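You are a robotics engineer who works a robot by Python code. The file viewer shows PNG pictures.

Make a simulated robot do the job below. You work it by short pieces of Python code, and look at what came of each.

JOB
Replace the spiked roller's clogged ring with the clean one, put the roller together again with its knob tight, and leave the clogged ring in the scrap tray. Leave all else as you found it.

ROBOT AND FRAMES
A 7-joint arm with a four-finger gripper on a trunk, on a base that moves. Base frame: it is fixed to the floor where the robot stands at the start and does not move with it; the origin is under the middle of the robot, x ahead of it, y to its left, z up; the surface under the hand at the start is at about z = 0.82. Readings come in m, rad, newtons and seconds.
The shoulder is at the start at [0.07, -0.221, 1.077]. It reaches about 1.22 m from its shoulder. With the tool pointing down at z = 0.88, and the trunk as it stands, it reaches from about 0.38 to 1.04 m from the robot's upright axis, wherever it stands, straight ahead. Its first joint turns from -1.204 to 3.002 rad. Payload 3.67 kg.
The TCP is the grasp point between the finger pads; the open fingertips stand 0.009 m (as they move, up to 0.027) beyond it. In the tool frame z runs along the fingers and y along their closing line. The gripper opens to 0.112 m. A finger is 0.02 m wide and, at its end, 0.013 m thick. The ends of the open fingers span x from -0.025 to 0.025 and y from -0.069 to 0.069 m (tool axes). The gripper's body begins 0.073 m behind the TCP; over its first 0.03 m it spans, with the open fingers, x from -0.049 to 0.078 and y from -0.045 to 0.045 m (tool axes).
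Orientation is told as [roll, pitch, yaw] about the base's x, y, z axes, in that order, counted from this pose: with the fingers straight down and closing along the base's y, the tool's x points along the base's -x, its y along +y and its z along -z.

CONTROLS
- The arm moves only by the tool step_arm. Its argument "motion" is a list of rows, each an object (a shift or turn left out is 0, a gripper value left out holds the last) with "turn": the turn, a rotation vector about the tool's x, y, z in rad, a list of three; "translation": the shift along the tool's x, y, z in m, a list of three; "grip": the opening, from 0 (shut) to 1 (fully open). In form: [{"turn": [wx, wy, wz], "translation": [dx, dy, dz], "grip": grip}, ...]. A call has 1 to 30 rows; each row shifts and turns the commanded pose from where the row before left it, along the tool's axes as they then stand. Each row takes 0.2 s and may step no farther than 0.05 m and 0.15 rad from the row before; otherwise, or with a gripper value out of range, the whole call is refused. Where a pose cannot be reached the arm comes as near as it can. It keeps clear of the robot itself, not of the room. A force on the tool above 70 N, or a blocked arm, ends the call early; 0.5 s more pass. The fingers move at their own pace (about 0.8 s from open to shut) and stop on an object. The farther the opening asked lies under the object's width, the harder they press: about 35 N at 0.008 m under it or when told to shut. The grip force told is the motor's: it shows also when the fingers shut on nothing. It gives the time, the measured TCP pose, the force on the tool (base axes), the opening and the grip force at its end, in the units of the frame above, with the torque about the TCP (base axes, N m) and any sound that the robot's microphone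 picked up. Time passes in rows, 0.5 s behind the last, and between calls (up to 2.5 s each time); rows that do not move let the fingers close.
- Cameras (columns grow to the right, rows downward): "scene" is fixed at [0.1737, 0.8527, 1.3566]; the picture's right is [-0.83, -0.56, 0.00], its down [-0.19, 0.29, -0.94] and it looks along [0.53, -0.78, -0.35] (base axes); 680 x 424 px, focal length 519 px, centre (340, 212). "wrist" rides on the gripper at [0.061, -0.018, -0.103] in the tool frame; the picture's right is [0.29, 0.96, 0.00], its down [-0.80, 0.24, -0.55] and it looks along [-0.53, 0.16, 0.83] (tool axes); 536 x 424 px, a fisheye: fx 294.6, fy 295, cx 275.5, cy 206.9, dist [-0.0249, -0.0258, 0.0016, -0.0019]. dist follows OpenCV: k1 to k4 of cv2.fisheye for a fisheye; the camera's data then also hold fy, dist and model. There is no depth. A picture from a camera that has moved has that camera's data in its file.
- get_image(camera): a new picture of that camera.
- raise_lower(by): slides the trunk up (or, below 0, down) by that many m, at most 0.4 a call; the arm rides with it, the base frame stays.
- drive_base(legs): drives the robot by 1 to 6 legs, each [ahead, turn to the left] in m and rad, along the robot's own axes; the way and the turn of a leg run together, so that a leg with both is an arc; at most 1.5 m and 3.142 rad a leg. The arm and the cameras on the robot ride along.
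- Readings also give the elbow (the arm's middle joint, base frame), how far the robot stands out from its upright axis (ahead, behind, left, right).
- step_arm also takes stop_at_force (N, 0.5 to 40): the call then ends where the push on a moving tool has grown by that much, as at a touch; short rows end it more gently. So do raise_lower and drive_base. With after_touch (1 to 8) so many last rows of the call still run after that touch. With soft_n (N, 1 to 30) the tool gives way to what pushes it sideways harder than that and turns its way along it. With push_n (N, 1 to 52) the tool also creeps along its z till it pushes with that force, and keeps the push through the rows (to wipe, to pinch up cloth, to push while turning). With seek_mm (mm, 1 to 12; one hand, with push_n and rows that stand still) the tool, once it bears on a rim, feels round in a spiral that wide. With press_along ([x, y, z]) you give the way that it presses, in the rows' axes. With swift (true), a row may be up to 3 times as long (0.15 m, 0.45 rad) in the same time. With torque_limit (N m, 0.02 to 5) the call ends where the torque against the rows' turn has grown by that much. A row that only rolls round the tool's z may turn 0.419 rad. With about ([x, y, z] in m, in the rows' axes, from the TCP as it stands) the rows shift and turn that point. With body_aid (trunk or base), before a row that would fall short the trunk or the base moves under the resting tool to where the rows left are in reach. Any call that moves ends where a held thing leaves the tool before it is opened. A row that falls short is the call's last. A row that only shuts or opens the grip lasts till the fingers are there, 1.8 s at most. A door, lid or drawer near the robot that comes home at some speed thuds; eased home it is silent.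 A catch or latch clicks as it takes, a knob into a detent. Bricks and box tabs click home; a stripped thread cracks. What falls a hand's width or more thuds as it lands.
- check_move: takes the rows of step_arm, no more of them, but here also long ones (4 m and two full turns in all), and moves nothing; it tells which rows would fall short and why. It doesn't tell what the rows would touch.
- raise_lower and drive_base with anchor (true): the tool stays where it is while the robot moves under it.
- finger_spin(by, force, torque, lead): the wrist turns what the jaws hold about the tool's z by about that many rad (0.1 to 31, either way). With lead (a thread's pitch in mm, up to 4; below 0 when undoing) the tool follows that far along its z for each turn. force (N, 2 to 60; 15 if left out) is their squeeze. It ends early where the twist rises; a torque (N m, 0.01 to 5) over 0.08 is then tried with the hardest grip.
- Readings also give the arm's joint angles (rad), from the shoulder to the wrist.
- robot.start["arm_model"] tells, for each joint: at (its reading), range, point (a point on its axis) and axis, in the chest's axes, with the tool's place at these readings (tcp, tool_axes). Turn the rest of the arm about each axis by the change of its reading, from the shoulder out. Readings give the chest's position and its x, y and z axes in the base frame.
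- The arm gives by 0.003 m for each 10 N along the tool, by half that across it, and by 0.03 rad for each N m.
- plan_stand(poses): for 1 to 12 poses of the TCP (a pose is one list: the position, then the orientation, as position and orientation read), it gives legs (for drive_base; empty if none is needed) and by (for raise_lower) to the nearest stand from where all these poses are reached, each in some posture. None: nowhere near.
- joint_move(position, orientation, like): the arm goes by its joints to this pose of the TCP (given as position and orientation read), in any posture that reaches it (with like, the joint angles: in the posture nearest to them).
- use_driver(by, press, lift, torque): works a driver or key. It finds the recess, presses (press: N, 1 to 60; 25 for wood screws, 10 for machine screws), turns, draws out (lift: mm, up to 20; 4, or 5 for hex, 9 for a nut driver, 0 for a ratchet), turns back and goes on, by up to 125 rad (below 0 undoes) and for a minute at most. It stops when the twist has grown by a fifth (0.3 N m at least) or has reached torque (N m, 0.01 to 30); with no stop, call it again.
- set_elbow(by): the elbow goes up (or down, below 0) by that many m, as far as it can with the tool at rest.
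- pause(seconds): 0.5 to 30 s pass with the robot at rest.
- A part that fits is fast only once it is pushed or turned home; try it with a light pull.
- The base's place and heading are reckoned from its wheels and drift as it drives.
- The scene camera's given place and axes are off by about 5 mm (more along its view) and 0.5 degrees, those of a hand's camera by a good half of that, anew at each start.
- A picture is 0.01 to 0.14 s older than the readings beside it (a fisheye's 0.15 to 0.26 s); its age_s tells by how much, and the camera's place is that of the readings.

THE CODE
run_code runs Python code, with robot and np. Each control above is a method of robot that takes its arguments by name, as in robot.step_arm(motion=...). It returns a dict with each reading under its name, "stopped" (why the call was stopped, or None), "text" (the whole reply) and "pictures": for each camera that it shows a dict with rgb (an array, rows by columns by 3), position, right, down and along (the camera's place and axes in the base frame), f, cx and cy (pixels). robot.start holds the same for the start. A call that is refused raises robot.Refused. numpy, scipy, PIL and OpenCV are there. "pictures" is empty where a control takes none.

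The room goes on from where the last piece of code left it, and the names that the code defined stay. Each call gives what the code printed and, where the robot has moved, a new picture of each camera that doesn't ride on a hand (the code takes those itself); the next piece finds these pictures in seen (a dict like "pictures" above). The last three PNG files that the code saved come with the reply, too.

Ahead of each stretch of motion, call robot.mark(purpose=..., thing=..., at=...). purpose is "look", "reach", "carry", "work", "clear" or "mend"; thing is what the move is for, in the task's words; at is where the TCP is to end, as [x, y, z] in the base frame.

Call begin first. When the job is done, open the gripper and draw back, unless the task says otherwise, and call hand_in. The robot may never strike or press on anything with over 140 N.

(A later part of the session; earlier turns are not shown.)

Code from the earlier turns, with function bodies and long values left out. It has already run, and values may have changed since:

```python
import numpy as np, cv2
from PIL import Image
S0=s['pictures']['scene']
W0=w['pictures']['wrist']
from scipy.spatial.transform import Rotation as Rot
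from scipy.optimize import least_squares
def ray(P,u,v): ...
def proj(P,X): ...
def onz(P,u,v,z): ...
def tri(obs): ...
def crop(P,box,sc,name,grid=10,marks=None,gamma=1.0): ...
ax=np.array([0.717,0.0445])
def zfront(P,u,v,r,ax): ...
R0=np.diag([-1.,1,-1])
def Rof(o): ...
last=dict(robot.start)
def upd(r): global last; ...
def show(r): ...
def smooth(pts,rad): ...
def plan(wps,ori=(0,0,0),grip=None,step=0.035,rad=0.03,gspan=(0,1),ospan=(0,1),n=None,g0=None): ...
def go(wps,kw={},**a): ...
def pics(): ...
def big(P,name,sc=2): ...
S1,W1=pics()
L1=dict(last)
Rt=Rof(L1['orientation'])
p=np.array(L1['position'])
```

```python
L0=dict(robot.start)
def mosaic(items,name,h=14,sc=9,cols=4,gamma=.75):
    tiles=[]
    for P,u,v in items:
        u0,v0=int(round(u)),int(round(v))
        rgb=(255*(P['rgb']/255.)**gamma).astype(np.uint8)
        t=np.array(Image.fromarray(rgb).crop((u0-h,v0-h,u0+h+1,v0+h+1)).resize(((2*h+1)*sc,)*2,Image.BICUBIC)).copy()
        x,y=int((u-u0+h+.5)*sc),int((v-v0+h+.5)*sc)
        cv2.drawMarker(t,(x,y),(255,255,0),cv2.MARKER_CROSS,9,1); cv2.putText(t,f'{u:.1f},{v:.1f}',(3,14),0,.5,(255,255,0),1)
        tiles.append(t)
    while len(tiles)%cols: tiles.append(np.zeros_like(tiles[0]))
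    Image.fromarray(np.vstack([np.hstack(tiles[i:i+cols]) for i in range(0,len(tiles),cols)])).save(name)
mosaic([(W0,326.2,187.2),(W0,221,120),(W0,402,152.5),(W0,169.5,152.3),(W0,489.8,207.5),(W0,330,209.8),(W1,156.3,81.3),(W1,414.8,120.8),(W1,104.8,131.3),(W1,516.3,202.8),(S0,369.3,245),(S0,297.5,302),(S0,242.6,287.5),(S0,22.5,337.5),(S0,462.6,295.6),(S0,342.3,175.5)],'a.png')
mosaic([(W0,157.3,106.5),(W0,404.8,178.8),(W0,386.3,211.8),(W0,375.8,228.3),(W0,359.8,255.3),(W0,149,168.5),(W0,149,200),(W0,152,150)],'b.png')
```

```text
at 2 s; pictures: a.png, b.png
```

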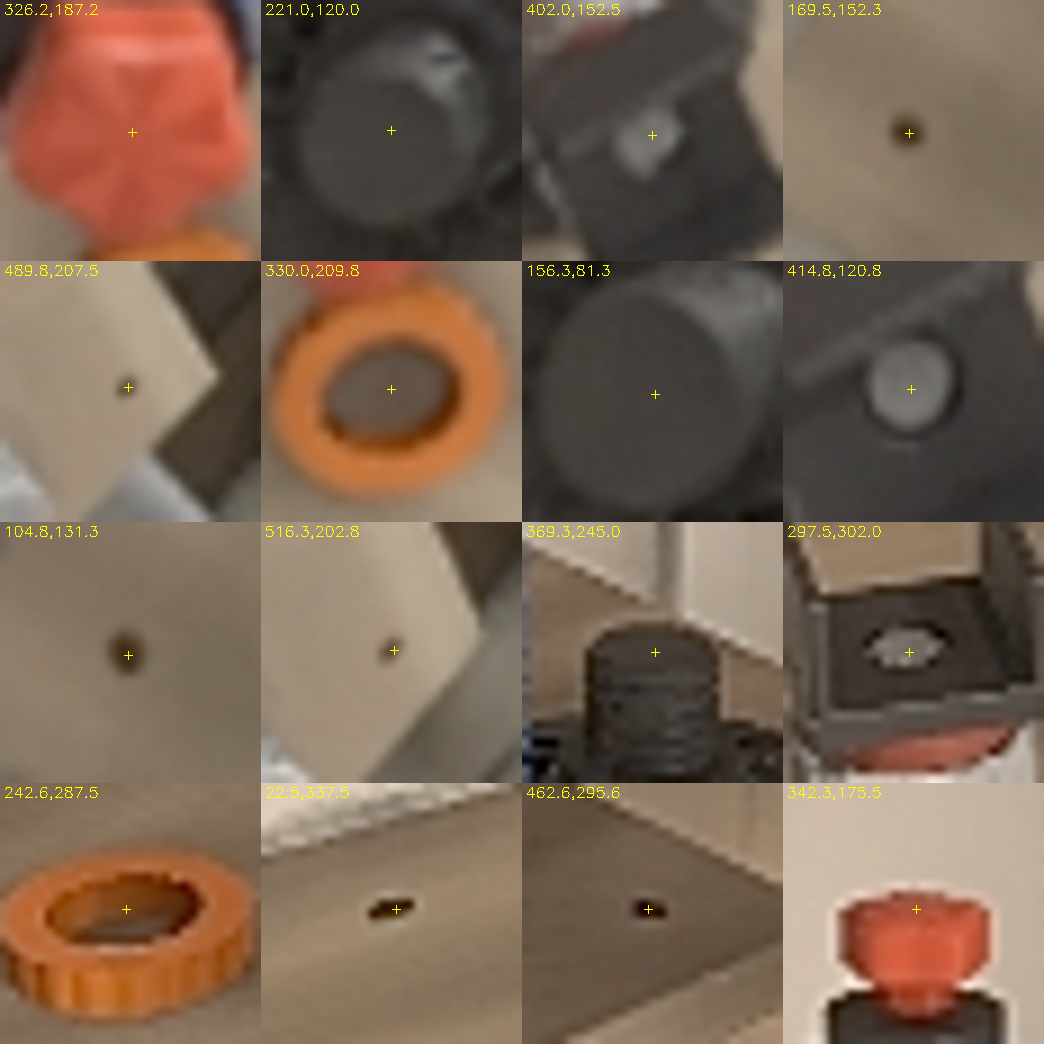

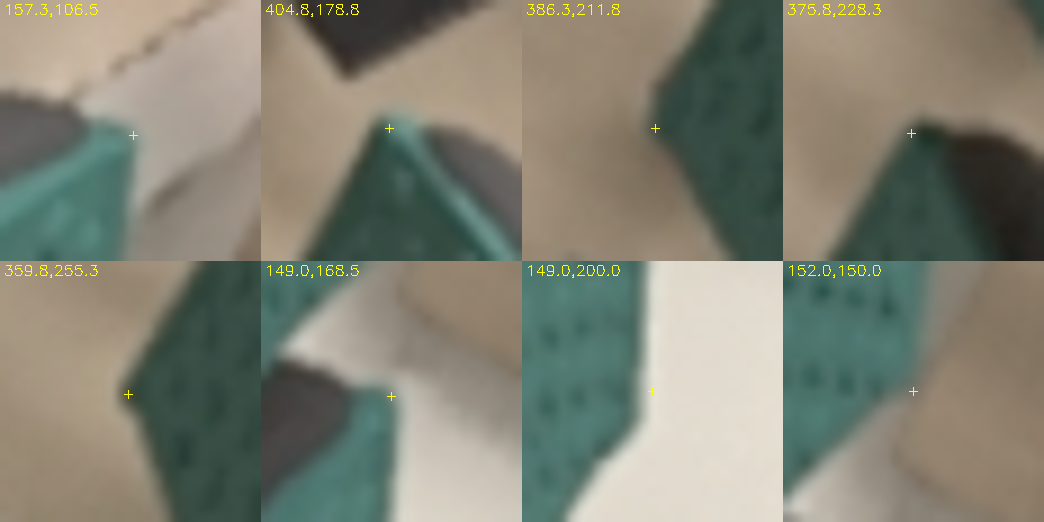

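```python
def corr(P,d):
    Rc=np.c_[P['right'],P['down'],P['along']]; Q=dict(P)
    U,_,Vt=np.linalg.svd(Rc);Rc=U@Vt
    Q['position']=np.array(P['position'])+Rc@d[:3]; Rn=Rc@Rot.from_rotvec(d[3:]).as_matrix()
    Q['right'],Q['down'],Q['along']=Rn.T; return Q
feat={'knob':[(S0,342.3,175.3),(W0,326.0,187.2),(W1,281.3,153.0)],
'post':[(S0,369,245),(W0,219.5,122.2),(W1,154.3,82.2)],
'pin':[(S0,297.1,301.5),(W0,401.5,152.9),(W1,414.7,120.2)],
'h1':[(W0,169.4,152.2),(W1,104.6,131.1)],'h2':[(W0,489.6,207.5),(W1,515.7,202.9)],
'orange':[(S0,242.4,287.5),(W0,330,210.2)],'clean':[(S0,429.6,275.3),(W0,280.9,32.6)],
'h3':[(S0,462.7,295.6),(W0,272.3,-0.8)]}
# fingertips: (picture, reading, side, index, u, v)
tips=[(W1,L1,-1,0,228,110),(W1,L1,-1,1,218.3,150.5),(W1,L1,-1,2,213.5,167),(W1,L1,1,0,344.3,144.5),(W1,L1,1,1,329.2,179.3),(W1,L1,1,2,321.5,196.5),(W1,L1,1,3,308,224.5),
(W0,L0,-1,0,157.5,105.5),(W0,L0,-1,1,152,149.5),(W0,L0,-1,2,149.6,167.5),(W0,L0,-1,3,147.7,203.5),(W0,L0,1,0,403.8,177.5),(W0,L0,1,1,385.6,210.5),(W0,L0,1,2,376,227.3),(W0,L0,1,3,359,255.3),
(S1,L1,-1,0,362.5,161.3),(S1,L1,-1,1,353.7,160.2),(S1,L1,1,0,345.2,167.5)]
def BA(feat,tips,verbose=True):
    names=list(feat); ops=sorted(set(round(t[1]['opening'],3) for t in tips))
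    X0=np.array([tri(feat[n])[0] for n in names])
    def res(x,pr=False):
        dw,ds=x[:6],x[6:12];xo,xi,dy=x[12:15];es=x[15:15+len(ops)];X=x[15+len(ops):].reshape(-1,3)
        C=lambda P:corr(P,dw if P.get('model')=='fisheye' else ds)
        r=[dw[:3]/.003,dw[3:]/.005,ds[:3]/[.005,.005,.008],ds[3:]/.009,[(xo-.025)/.0005,(xi-.005)/.0005,dy/.001]]
        for n,Xi in zip(names,X):
            for P,u,v in feat[n]:
                e=proj(C(P),Xi)[0]-[u,v]; r.append(e/.5)
                if pr: print(n,np.round(e,1),end='; ')
        for P,L,sd,i,u,v in tips:
            e_=es[ops.index(round(L['opening'],3))]
            Xt=np.array(L['position'])+Rof(L['orientation'])@[[xo,xi,-xi,-xo][i],sd*(L['opening']/2+dy),e_]
            e=proj(C(P),Xt)[0]-[u,v]; r.append(e/.8)
            if pr: print('tip',np.round(e,1),end='; ')
        if 0.112 in ops: r.append([(es[ops.index(0.112)]-.009)/.001])
        return np.concatenate(r)
    x0=np.r_[np.zeros(12),.025,.005,0,[.02]*len(ops),X0.ravel()]
    s=least_squares(res,x0,x_scale=.001,loss='soft_l1');x=s.x
    if verbose: res(x,True); print()
    print('dw',np.round(x[:6],4),'ds',np.round(x[6:12],4),'fingers',np.round(x[12:15],4),dict(zip(ops,np.round(x[15:15+len(ops)],4))))
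    X=dict(zip(names,x[15+len(ops):].reshape(-1,3)))
    for n in X: print(n,np.round(X[n],4))
    return x[:6],x[6:12],X
dw,ds,X=BA(feat,tips)
CW=lambda P:corr(P,dw); CS=lambda P:corr(P,ds)
```

```text
knob [0.  0.2]; knob [0.3 0.5]; knob [-0.1 -0.1]; post [-0.4  0. ]; post [ 0.2 -0.3]; post [-0.3 -0. ]; pin [0.2 0.1]; pin [-0.1 -0.3]; pin [0.1 0.4]; h1 [ 0.  -0.1]; h1 [-0.   0.1]; h2 [-0.  -0.1]; h2 [0. 0.]; orange [0.1 0.1]; orange [0.  0.1]; clean [0.3 0. ]; clean [0.  0.2]; h3 [-0.3  0. ]; h3 [-0.  -0.3]; tip [-1.   0.1]; tip [-0.9 -1.5]; tip [-0.3 -0. ]; tip [-0.6  0.1]; tip [-0.8  0.1]; tip [-0.3 -0.9]; tip [-0.3  0.5]; tip [1.  0.3]; tip [ 0.4 -0.7]; tip [0.7 1. ]; tip [-0.1  0.4]; tip [ 0.9 -0.1]; tip [0.2 0.7]; tip [ 0.7 -0.6]; tip [ 0.4 -0.5]; tip [-0.3 -0.2]; tip [-0.2 -0.6]; tip [ 0.6 -0.1]; 
dw [ 0.0005 -0.0019 -0.0024  0.0004  0.0144 -0.0029] ds [ 0.0037 -0.0002  0.0038  0.0019 -0.0059 -0.0039] fingers [0.0251 0.005  0.001 ] {0.055: np.float64(0.0258), 0.112: np.float64(0.0091)}
knob [0.7146 0.0497 1.0755]
post [ 0.745  -0.1049  0.8651]
pin [0.6878 0.2288 0.8924]
h1 [ 0.853  -0.2009  0.8169]
h2 [0.7431 0.6444 0.8181]
orange [0.8834 0.1703 0.8336]
clean [ 0.562  -0.048   0.8637]
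h3 [ 0.5013 -0.0816  0.8202]
at 2 s; pictures: none, as the robot has not moved
```

```python
robot.mark(purpose='reach',thing="the roller's knob",at=[0.7146,0.0497,1.087])
go([[0.7146,0.0497,1.11],[0.7146,0.0497,1.087]],grip=0.044,step=0.012,rad=0.01)
L2=dict(last);S2,W2=pics(); big(W2,'w.png'); crop(S2,(300,110,390,220),8,'a.png'); crop(W2,(215,110,345,250),8,'b.png',marks=proj(CW(W2),X['knob']))
print(proj(CW(W2),X['knob']))
```

```text
{'stopped': None, 'time': 3.9, 'position': [0.7158, 0.0489, 1.0854], 'orientation': [-0.005, -0.003, -0.001], 'force': [0.0, -0.3, 0.4], 'moment': [-0.01, 0.02, 0.05], 'opening': 0.0441, 'grip_force': 0.4}
["joints allow a turn about the tool's z of: [0.698, -4.189]"]
[[273.28323911 185.32124528]]
at 4 s; pictures: scene, w.png, a.png, b.png
```

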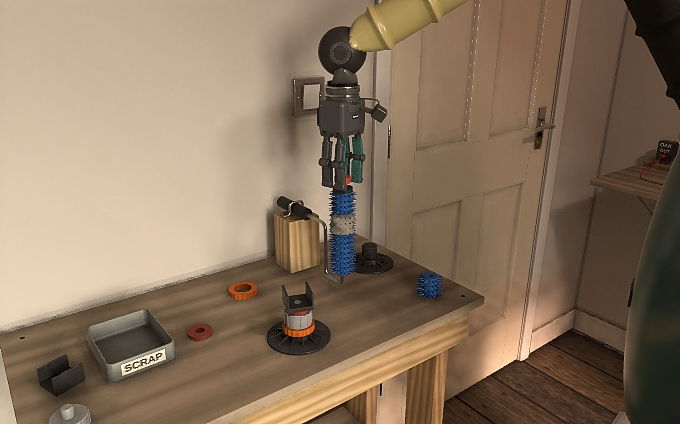

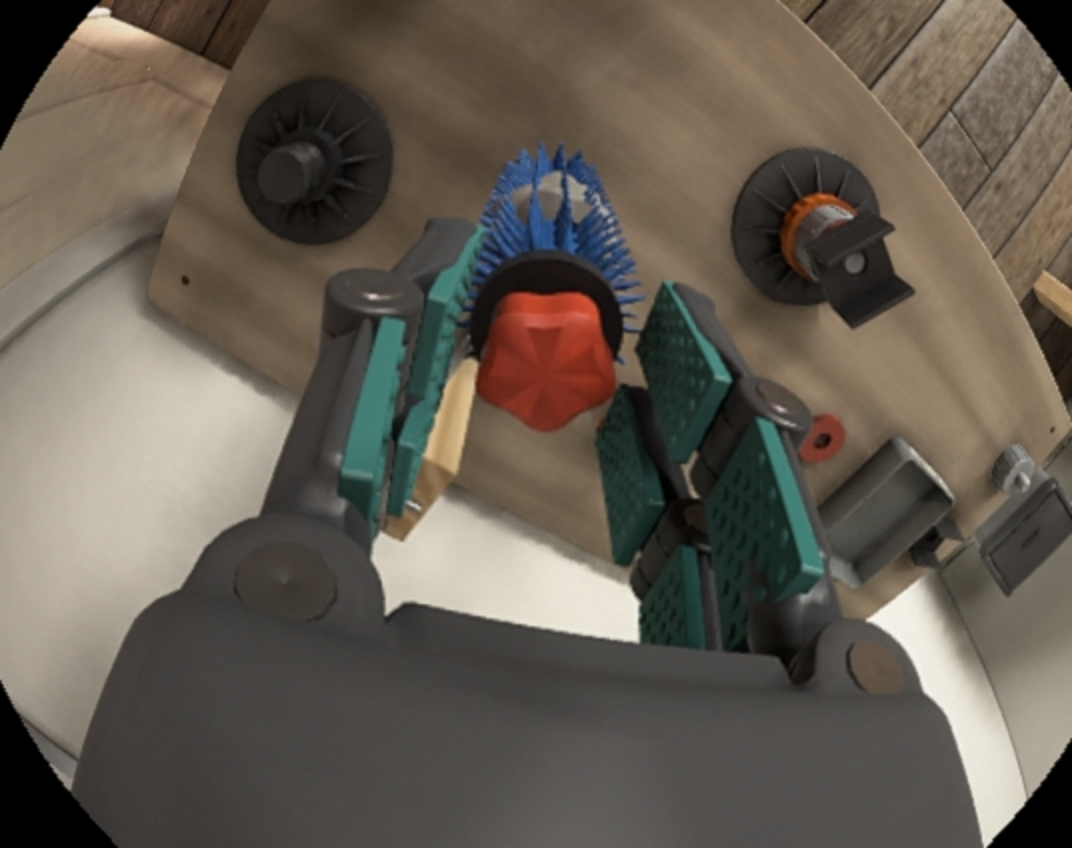

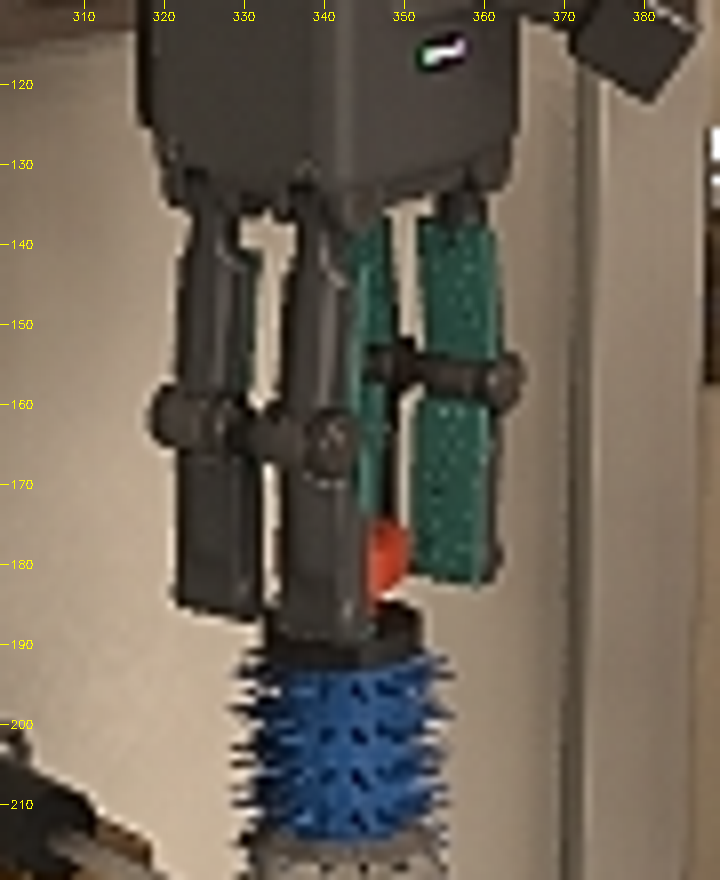

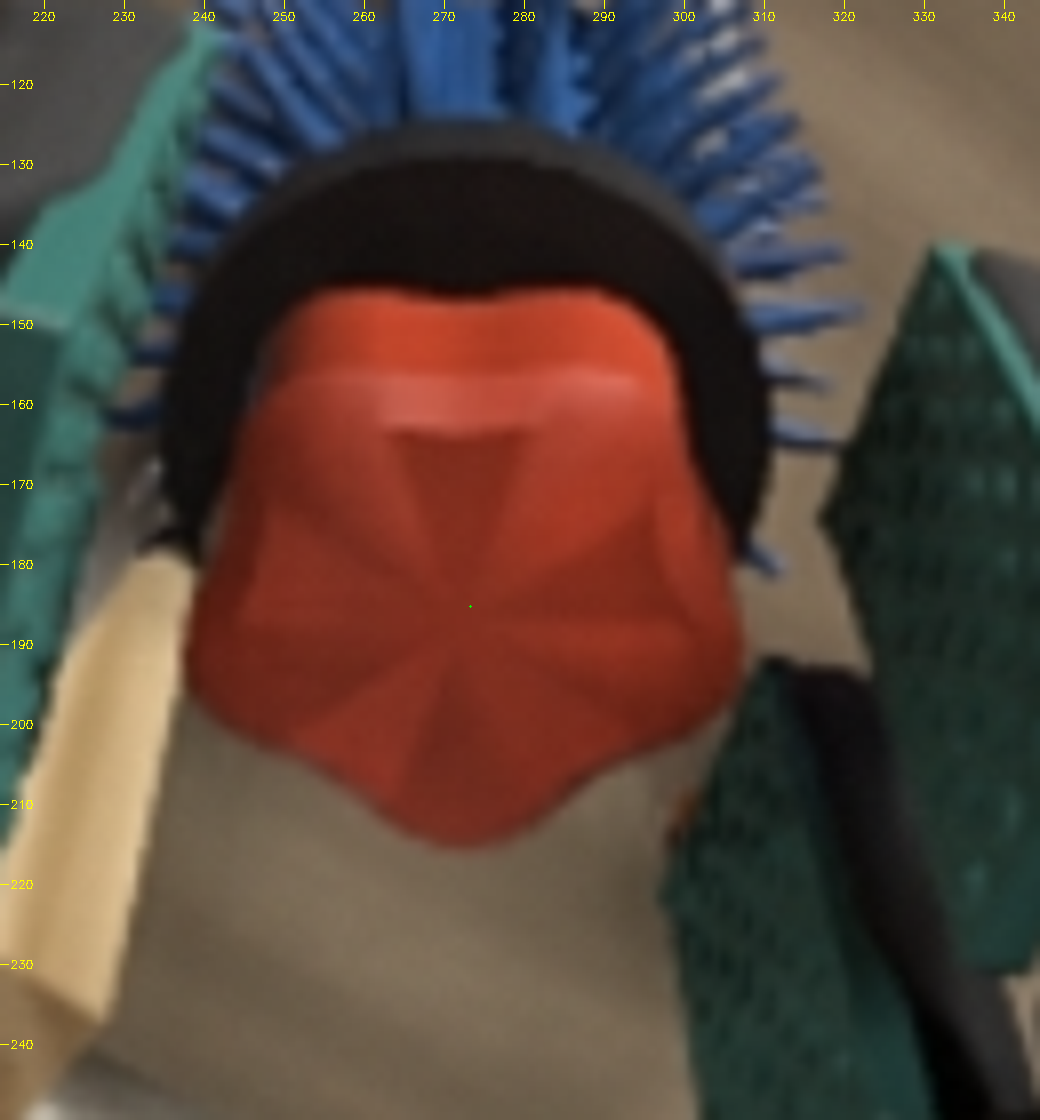

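```python
feat['knob'].append((W2,272.7,187.3))
mosaic([(W2,141.5,88.5),(W2,427.2,131.3),(W2,92.4,140),(W2,526,214.5),(W2,411,220),(W2,242,113.5),(W2,331,140),(W2,316.5,174.5),(W2,309.3,191.5),(W2,297,222),(S0,200,330),(W2,231,156)],'a.png')
```

```text
at 4 s; pictures: a.png
```

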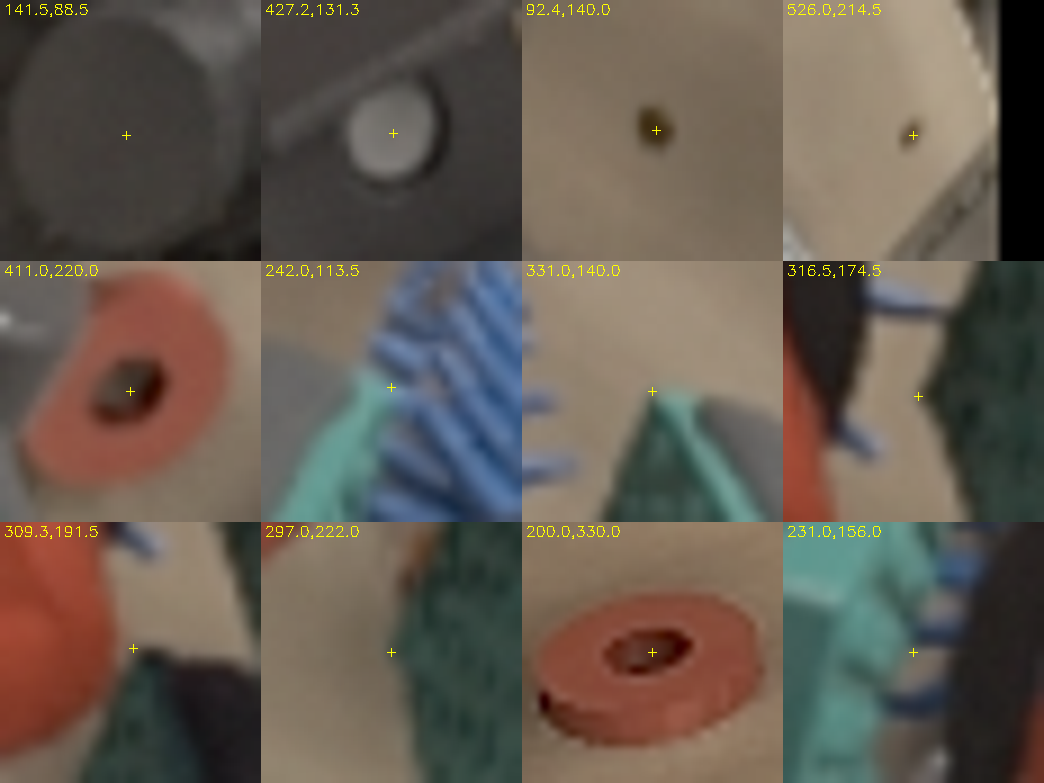

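```python
feat['post'].append((W2,140.0,88.3));feat['pin'].append((W2,426.9,131.0));feat['h1'].append((W2,92.2,139.8));feat['h2'].append((W2,525.7,214.3))
feat['red']=[(W2,410.7,220),(S0,199.5,329.8)]
tips+=[(W2,L2,-1,0,242,112.8),(W2,L2,1,0,331,140),(W2,L2,1,1,316.8,174.3),(W2,L2,1,2,309.5,191.5),(W2,L2,1,3,297.2,221.8)]
dw,ds,X=BA(feat,tips)
print('knob in tool',Rof(L2['orientation']).T@(X['knob']-L2['position']))
for z in (1.074,1.0755,1.077): print(onz(CW(W2),272.7,187.3,z),onz(CW(W1),281.3,153,z))
ax=X['knob'][:2]
for n,v,r in [('knob head bottom',184.0,.013),('knob neck bottom',187.3,.008),('cap top back',184.0,-.0195),('cap top front',188.3,.0195),('cap bottom',193.3,.0195),('top ring bottom',214.6,.017),('clog bottom',234.5,.022),('bottom',275.3,.017),('wire',283,0)]:
    print(n, round(zfront(CS(S0),342.3,v,r,ax),4))
# cap outline in the wrist picture
for z in (1.054,1.056):
    pts=np.array([onz(CW(W2),u,v,z)[:2] for u,v in[(234.3,163),(240,146),(255,132.5),(272,129),(290,133),(304,146),(311,162),(308,178),(238,179)]])
    s=least_squares(lambda c:np.linalg.norm(pts-c[:2],axis=1)-c[2],[.715,.05,.02]);print(z,s.x,np.round(s.fun,4))
print([np.round(np.linalg.norm(onz(CW(W2),u,v,1.073)[:2]-onz(CW(W2),272.7,187.3,1.0755)[:2]),4) for u,v in[(237.5,193),(307.5,193),(272.7,215.5),(289,206)]])
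```

```text
knob [ 0.1 -0. ]; knob [0.5 0.8]; knob [-0.4  0.4]; knob [ 0.1 -0.7]; post [-0.5  0. ]; post [ 0.3 -0.2]; post [-0.7  0.1]; post [ 0.1 -0.1]; pin [0.2 0.1]; pin [-0.2 -0.4]; pin [-0.1  0.1]; pin [0.2 0.3]; h1 [ 0.1 -0.1]; h1 [-0.2  0.2]; h1 [ 0.1 -0.1]; h2 [ 0.  -0.3]; h2 [ 0.2 -0.1]; h2 [-0.2  0.4]; orange [0.1 0. ]; orange [0.  0.1]; clean [0.2 0. ]; clean [0.  0.2]; h3 [-0.4  0. ]; h3 [-0.  -0.4]; red [0.  0.1]; red [0.1 0.1]; tip [-0.5  0.4]; tip [-0.5 -1.3]; tip [0.1 0.4]; tip [-0.9  0.1]; tip [-1.   0.1]; tip [-0.6 -0.8]; tip [-0.6  0.7]; tip [1.  0.3]; tip [ 0.5 -0.8]; tip [0.8 1.1]; tip [-0.   0.4]; tip [ 1.  -0.1]; tip [0.4 0.6]; tip [ 0.7 -0.5]; tip [ 0.5 -0.6]; tip [-0.3 -0.1]; tip [-0.1 -0.4]; tip [ 0.7 -0.1]; tip [-2.6 -0.6]; tip [ 0.6 -0.2]; tip [0.  0.7]; tip [ 0.3 -0. ]; tip [-0.4 -0.5]; 
dw [ 0.0006 -0.0021 -0.0013 -0.0008  0.0139 -0.003 ] ds [ 0.005  -0.0002  0.0073  0.003  -0.0073 -0.0046] fingers [0.0249 0.005  0.0005] {0.044: np.float64(0.0254), 0.055: np.float64(0.0253), 0.112: np.float64(0.009)}
knob [0.7148 0.0495 1.0765]
post [ 0.7455 -0.1044  0.8668]
pin [0.6882 0.2275 0.8933]
h1 [ 0.8535 -0.2004  0.8177]
h2 [0.7429 0.6402 0.8202]
orange [0.8834 0.1695 0.8349]
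clean [ 0.5631 -0.048   0.8653]
h3 [ 0.5026 -0.0814  0.822 ]
red [0.8389 0.3236 0.8312]
knob in tool [0.00104241 0.00067425 0.00887075]
[0.71650415 0.05000068 1.074     ] [0.71548804 0.0500541  1.074     ]
[0.71568183 0.04975406 1.0755    ] [0.71488368 0.0498105  1.0755    ]
[0.7148595  0.04950744 1.077     ] [0.71427933 0.0495669  1.077     ]
knob head bottom 1.063
knob neck bottom 1.0549
cap top back 1.0531
cap top front 1.0565
cap bottom 1.0465
top ring bottom 1.0022
clog bottom 0.9624
bottom 0.8707
wire 0.8442
1.054 [0.71539199 0.04944788 0.01966957] [-0.0001 -0.0002  0.0003  0.0002  0.0001 -0.0005  0.0001  0.0002 -0.    ]
1.056 [0.71447323 0.04917556 0.01938019] [-0.0001 -0.0002  0.0003  0.0002  0.0001 -0.0005  0.0001  0.0002 -0.    ]
[np.float64(0.017), np.float64(0.0167), np.float64(0.0172), np.float64(0.014)]
at 4 s; pictures: none, as the robot has not moved
```

```python
robot.mark(purpose='work',thing="unscrew the roller's knob",at=[0.715,0.0495,1.095])
r=upd(robot.finger_spin(by=-12.5,force=20,torque=1.5,lead=-1.25)); print(r['text'])
L3=dict(last);S3,W3=pics(); big(W3,'w.png'); crop(S3,(300,110,390,220),8,'a.png')
```

```text
time: 50.5
position: [0.7178, 0.0474, 1.0899]
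orientation: [0.0, 0.006, 3.091]
force: [-0.3, -0.4, -0.3]
mean force: [-0.46, 0.12, 0.2]
moment: [-0.02, -0.03, 0.0]
opening: 0.0459
grip_force: 0.0
joint angles: [2.419, 0.23, 0.883, 1.639, -0.724, -1.222, -2.138]
elbow: [0.4222, -0.3113, 1.4437]
trunk travel left (down, up): [-0.525, 0.315]
robot x, y, heading: [-0.002, 0.0054, 0.001]
stands out: [0.803, 0.28, 0.3, 0.402]
chest position: [0.0002, 0.0001, 1.0764]
chest axes: [[1.0, 0.0, -0.0002], [0.0, 1.0, 0.0002], [0.0002, -0.0002, 1.0]]
fingers rolled: -12.497
strokes: 5
at 51 s; pictures: scene, w.png, a.png
```

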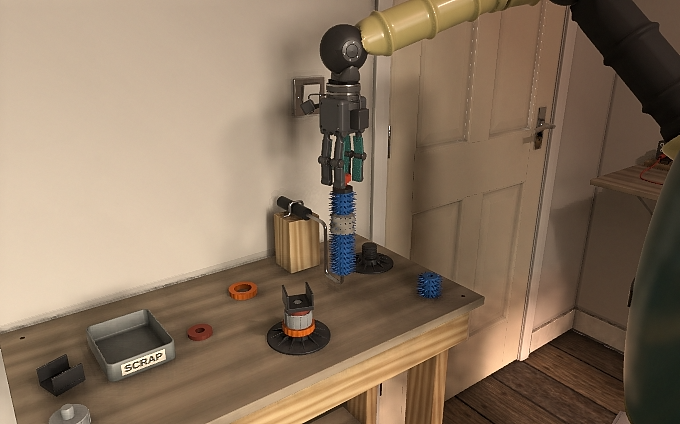

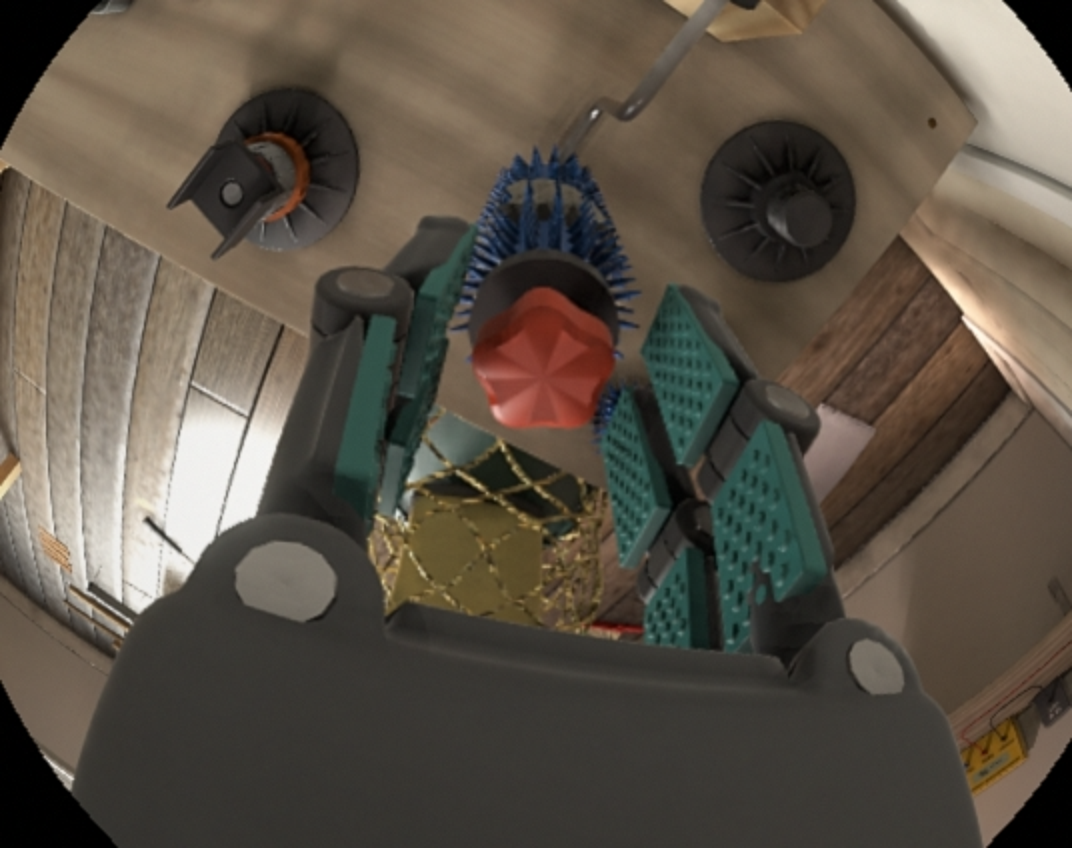

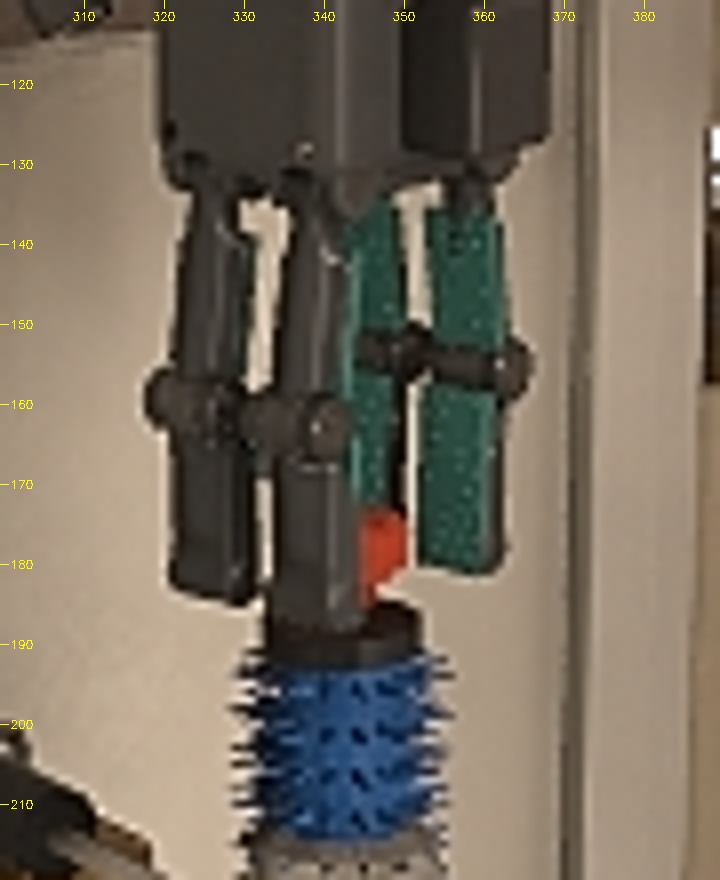

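```python
mosaic([(W3,272,187),(W3,401.5,108.5),(W3,115.5,96.5),(W3,466,61)],'a.png',h=18,sc=7)
crop(W3,(215,110,345,250),8,'b.png',marks=proj(CW(W3),[X['knob']+[0,0,dz] for dz in(0,.002,.004)]))
print([ (n,proj(CW(W3),X[n]).round(1)) for n in('post','pin','h1')])
```

```text
[('post', array([[401. , 110.4]])), ('pin', array([[113. ,  98.3]])), ('h1', array([[462.4,  60.8]]))]
at 51 s; pictures: a.png, b.png
```

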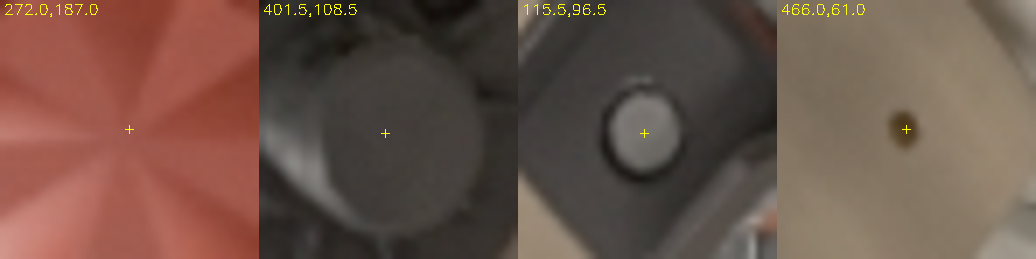

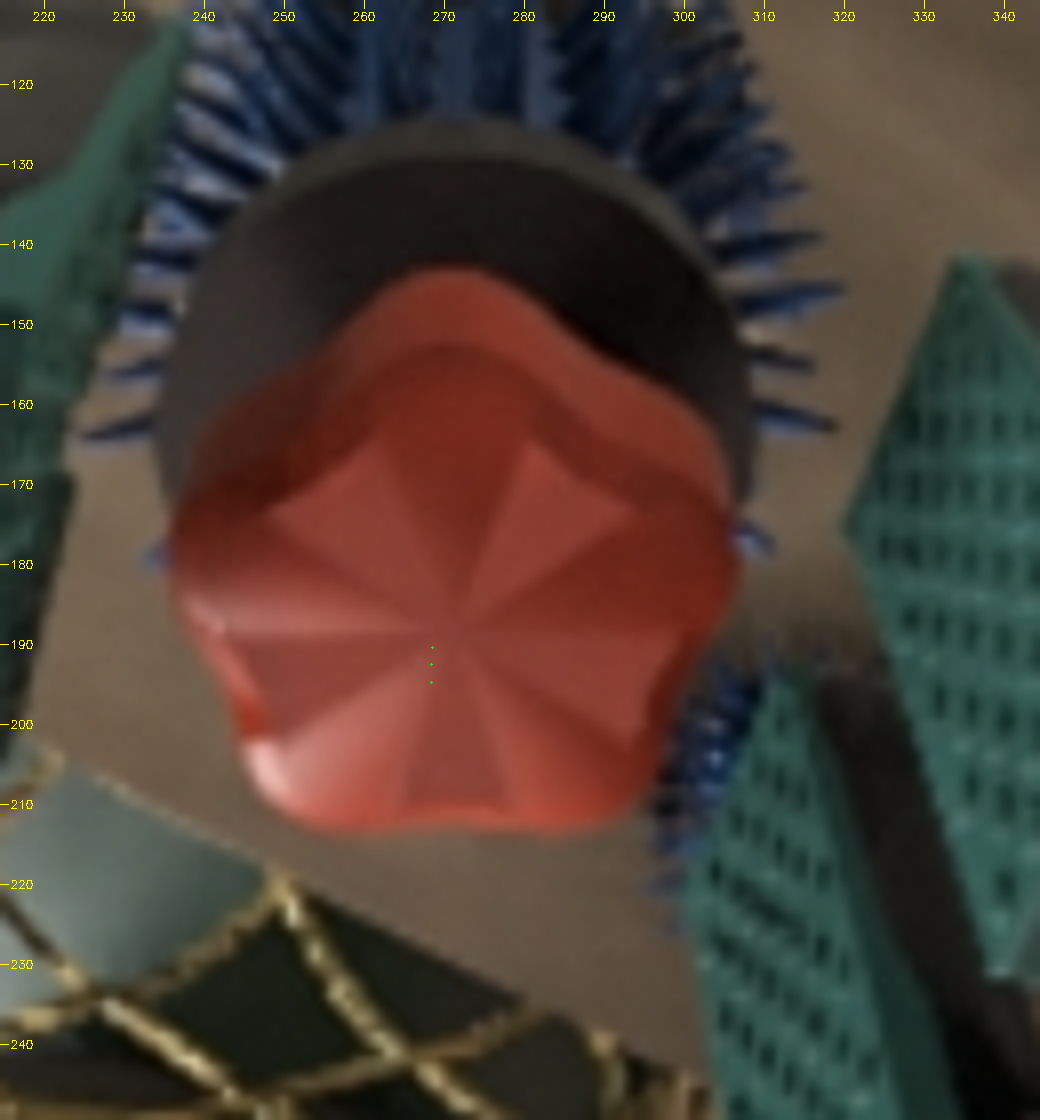

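```python
feat['post'].append((W3,403.5,110.0));feat['pin'].append((W3,115.5,96.2));feat['h1'].append((W3,465.6,61.0))
dw,ds,X=BA(feat,tips)
for dz in (0.002,.003): print(onz(CW(W3),271.5,188.3,X['knob'][2]+dz))
def circ(P,uv,z):
    pts=np.array([onz(P,u,v,z)[:2] for u,v in uv])
    s=least_squares(lambda c:np.linalg.norm(pts-c[:2],axis=1)-c[2],np.r_[pts.mean(0),.02]);return s.x.round(4),np.abs(s.fun).max().round(4)
for z in(1.054,1.056): print(z,circ(CW(W2),[(234.3,163),(240,146),(255,132.5),(272,129),(290,133),(304,146),(311,162),(308,178),(238,179)],z),circ(CW(W3),[(233.5,163),(239,146),(252,133.5),(271,129),(289,133),(303,145.5),(309.3,162),(307.5,173),(235.5,174)],z))
```

```text
knob [0.1 0.1]; knob [1.4 0.8]; knob [-0.1  0.5]; knob [-0.1 -0.6]; post [-0.3 -0.1]; post [ 0.5 -0.4]; post [-0.7  0.1]; post [ 0.1 -0.1]; post [ 0.  -0.1]; pin [0.1 0.2]; pin [ 0.2 -0.4]; pin [-0.2  0.3]; pin [-0.2  0.4]; pin [-0.   0.4]; h1 [ 0.2 -0.1]; h1 [-0.3  0.2]; h1 [-0.1 -0.1]; h1 [-0.2 -0.1]; h2 [ 0.  -0.3]; h2 [ 0.2 -0.2]; h2 [-0.2  0.4]; orange [0.1 0. ]; orange [0.  0.1]; clean [0.1 0. ]; clean [0.  0.1]; h3 [-0.5  0. ]; h3 [-0.  -0.5]; red [0.  0.1]; red [0.1 0.1]; tip [-0.5  0.3]; tip [-0.4 -1.4]; tip [0.2 0.2]; tip [-0.8  0.1]; tip [-1.   0.2]; tip [-0.6 -0.7]; tip [-0.6  0.7]; tip [0.9 0.2]; tip [ 0.5 -1. ]; tip [0.8 0.8]; tip [0.1 0. ]; tip [1.1 0.1]; tip [0.4 0.8]; tip [ 0.8 -0.3]; tip [ 0.4 -0.4]; tip [-0.2 -0.2]; tip [-0.  -0.5]; tip [ 0.9 -0.3]; tip [-2.6 -0.7]; tip [ 0.6 -0.2]; tip [0.  0.7]; tip [0.3 0. ]; tip [-0.4 -0.5]; 
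dw [ 0.0014 -0.0022 -0.0012 -0.0019  0.0083 -0.0055] ds [ 0.005   0.001   0.0057  0.0038 -0.0076 -0.0052] fingers [0.0249 0.005  0.0004] {0.044: np.float64(0.0253), 0.055: np.float64(0.0252), 0.112: np.float64(0.009)}
knob [0.7151 0.0496 1.0761]
post [ 0.7465 -0.1064  0.8658]
pin [0.6895 0.2267 0.8915]
h1 [ 0.8547 -0.2029  0.8183]
h2 [0.7433 0.6322 0.8212]
orange [0.8858 0.1678 0.8326]
clean [ 0.564  -0.05    0.8638]
h3 [ 0.5034 -0.0837  0.8203]
red [0.8404 0.323  0.8292]
[0.71703999 0.04859226 1.0781125 ]
[0.71759619 0.04872305 1.0791125 ]
1.054 (array([0.7155, 0.0494, 0.0197]), np.float64(0.0005)) (array([0.7172, 0.049 , 0.0198]), np.float64(0.0002))
1.056 (array([0.7146, 0.0492, 0.0194]), np.float64(0.0005)) (array([0.7182, 0.0492, 0.0196]), np.float64(0.0002))
at 51 s; pictures: none, as the robot has not moved
```

```python
robot.mark(purpose='work',thing="unscrew the roller's knob",at=[0.716,0.049,1.097])
r=upd(robot.finger_spin(by=-31,force=20,lead=-1.25)); print(r['text'])
L4=dict(last);S4,W4=pics(); big(W4,'w.png'); crop(S4,(300,110,390,220),8,'a.png')
```

```text
time: 106.4
position: [0.7148, 0.0479, 1.0989]
orientation: [0.0, 0.007, -2.604]
force: [0.6, 0.2, -1.5]
moment: [-0.03, -0.02, -0.01]
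opening: 0.0304
grip_force: 34.7
joint angles: [2.243, 0.342, 1.152, 1.632, -0.948, -1.401, -2.578]
elbow: [0.4706, -0.363, 1.375]
trunk travel left (down, up): [-0.525, 0.315]
robot x, y, heading: [-0.002, 0.0054, 0.001]
stands out: [0.781, 0.28, 0.3, 0.453]
chest position: [0.0003, 0.0001, 1.0762]
chest axes: [[1.0, 0.0, -0.0003], [0.0, 1.0, 0.0002], [0.0003, -0.0002, 1.0]]
fingers rolled: -13.265
strokes: 5
stopped: it has come off its thread and is still held
at 106 s; pictures: scene, w.png, a.png
```

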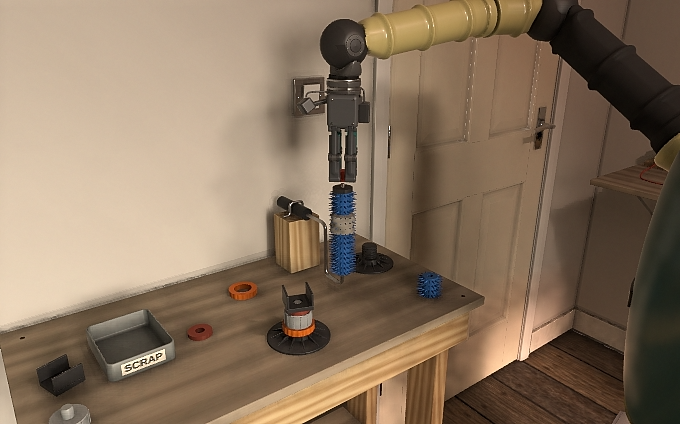

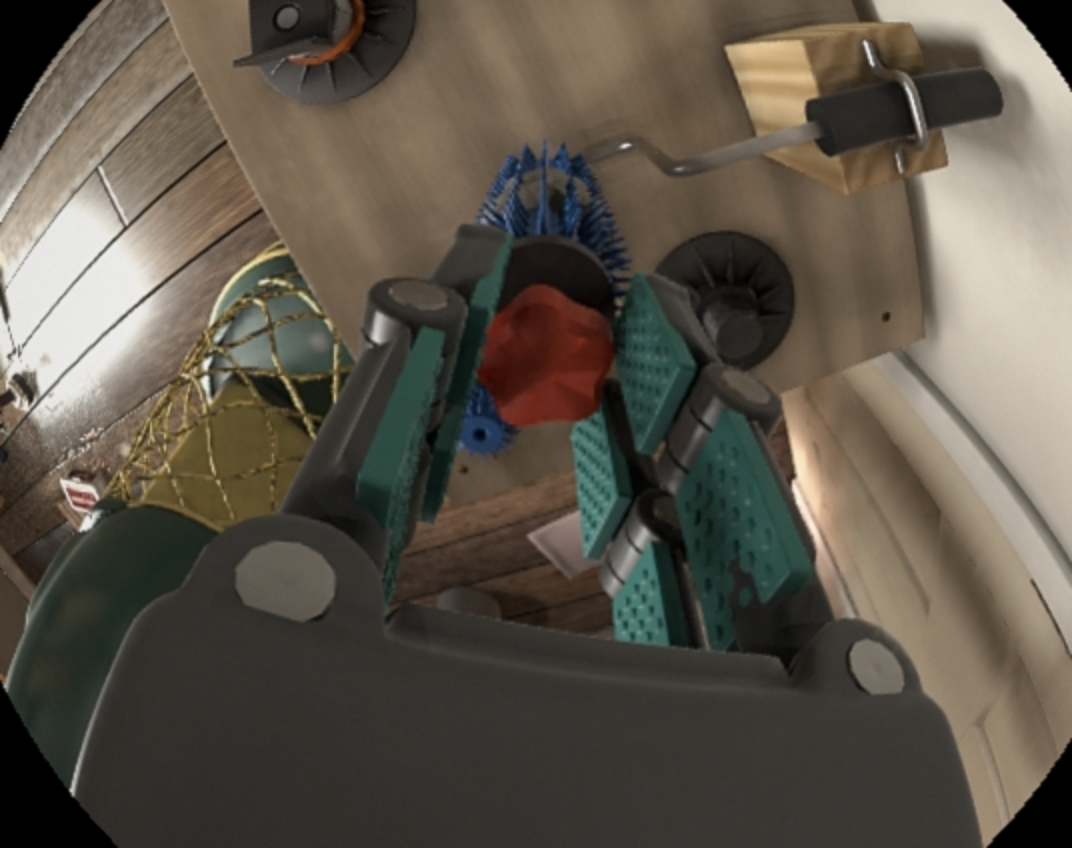

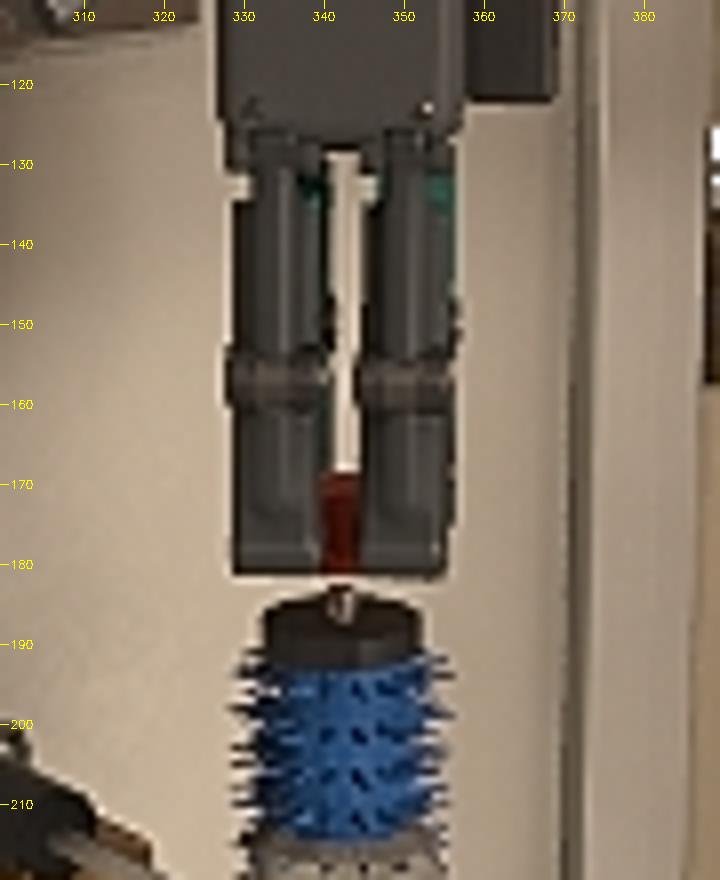

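```python
crop(W4,(215,110,345,250),8,'b.png',gamma=.6)
crop(S4,(325,160,360,200),24,'a.png',grid=5,gamma=.8)
ax=np.array([0.7158,0.0492])
for n,v,r in [('knob top0',173.7,-0.012),('knob top',168.3,-0.012),('knob bottom',181.3,.008),('axle top',182.8,0),('cap top back',184.0,-.0195),('cap top front',188.3,.0195),('cap bottom',193.3,.0195),('top ring bottom',214.6,.017),('clog bottom',234.5,.022),('bottom',275.3,.017),('wire',283,0)]:
    print(n, round(zfront(CS(S0),342.3,v,r,ax),4))
```

```text
knob top0 1.0758
knob top 1.0867
knob bottom 1.0664
axle top 1.0609
cap top back 1.0525
cap top front 1.0559
cap bottom 1.0459
top ring bottom 1.0015
clog bottom 0.9616
bottom 0.8697
wire 0.8432
at 106 s; pictures: b.png, a.png
```

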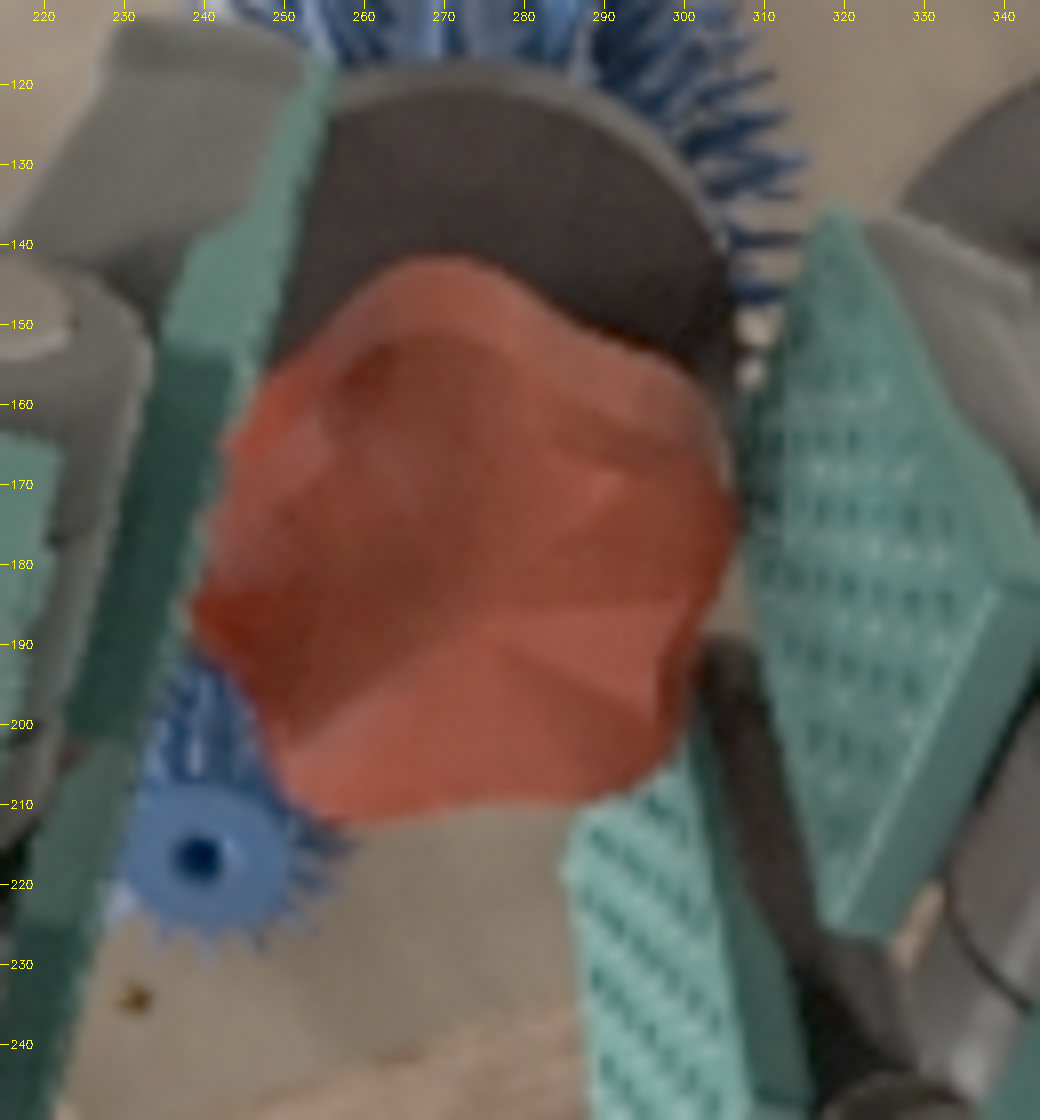

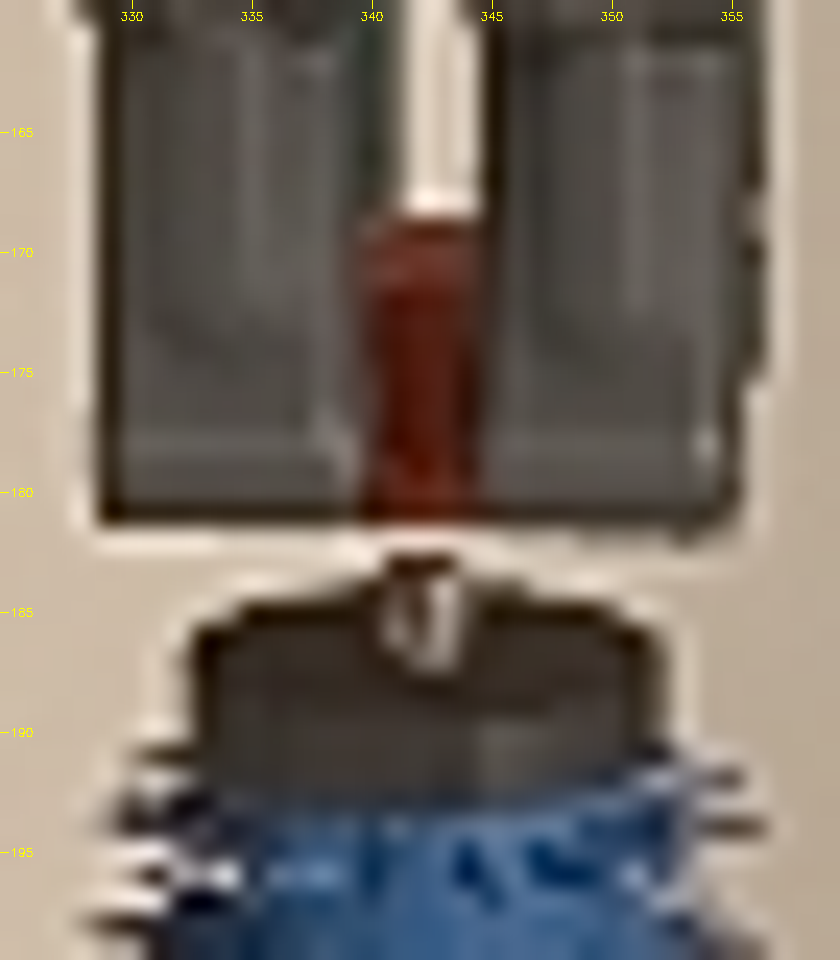

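```python
cmd=None
def go(wps,kw={},track=True,**a):
    global cmd,last
    meas=last
    if cmd is not None and track: last=dict(last,position=cmd[0],orientation=cmd[1])
    try: rows=plan(wps,**a)
    finally: last=meas
    r=upd(robot.step_arm(motion=rows,**kw)); show(r)
    cmd=None if (r['stopped'] or 'push_n' in kw or 'soft_n' in kw) else (np.array(wps[-1],float),a.get('ori',(0,0,0)))
    return r
def grip(w,n=1):
    r=upd(robot.step_arm(motion=[{'grip':w/0.112}]+[{}]*(n-1))); show(r); return r
K=np.array([0.600,0.130]); C=np.array([0.592,0.048]); T=np.array([0.640,-0.060]); YK=1.257
robot.mark(purpose='carry',thing="the knob, to the bench",at=[*K,0.853])
go([[0.7148,0.0479,1.125],[*K,1.115],[*K,0.866]],ori=(0,0,YK),rad=[0.02,0.06],ospan=(0.03,0.95))
go([[*K,0.845]],ori=(0,0,YK),n=7,kw=dict(stop_at_force=3))
L5=dict(last);S5,W5=pics(); big(W5,'w.png'); u,v=proj(CS(S5),[*K,0.85])[0].astype(int); crop(S5,(u-45,v-60,u+45,v+40),9,'a.png')
```

```text
{'stopped': None, 'time': 112.3, 'position': [0.6007, 0.1314, 0.8662], 'orientation': [0.007, -0.002, 1.263], 'force': [-0.4, -0.3, 0.0], 'moment': [0.0, 0.0, 0.01], 'opening': 0.0304, 'grip_force': 34.4}
["joints allow a turn about the tool's z of: [0.524, -3.316]"]
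{'stopped': "stopped in row 6: the force on the tool changed by as much as was asked; the commanded pose now lies on the row's line, as far along as the tool got", 'time': 114.0, 'position': [0.6009, 0.1312, 0.8523], 'orientation': [0.007, -0.002, 1.263], 'force': [0.0, 0.7, 0.5], 'moment': [0.0, -0.05, 0.01], 'opening': 0.0304, 'grip_force': 34.3}
["joints allow a turn about the tool's z of: [0.349, -3.316]", "stopped in row 6: the force on the tool changed by as much as was asked; the commanded pose now lies on the row's line, as far along as the tool got"]
at 114 s; pictures: scene, w.png, a.png
```

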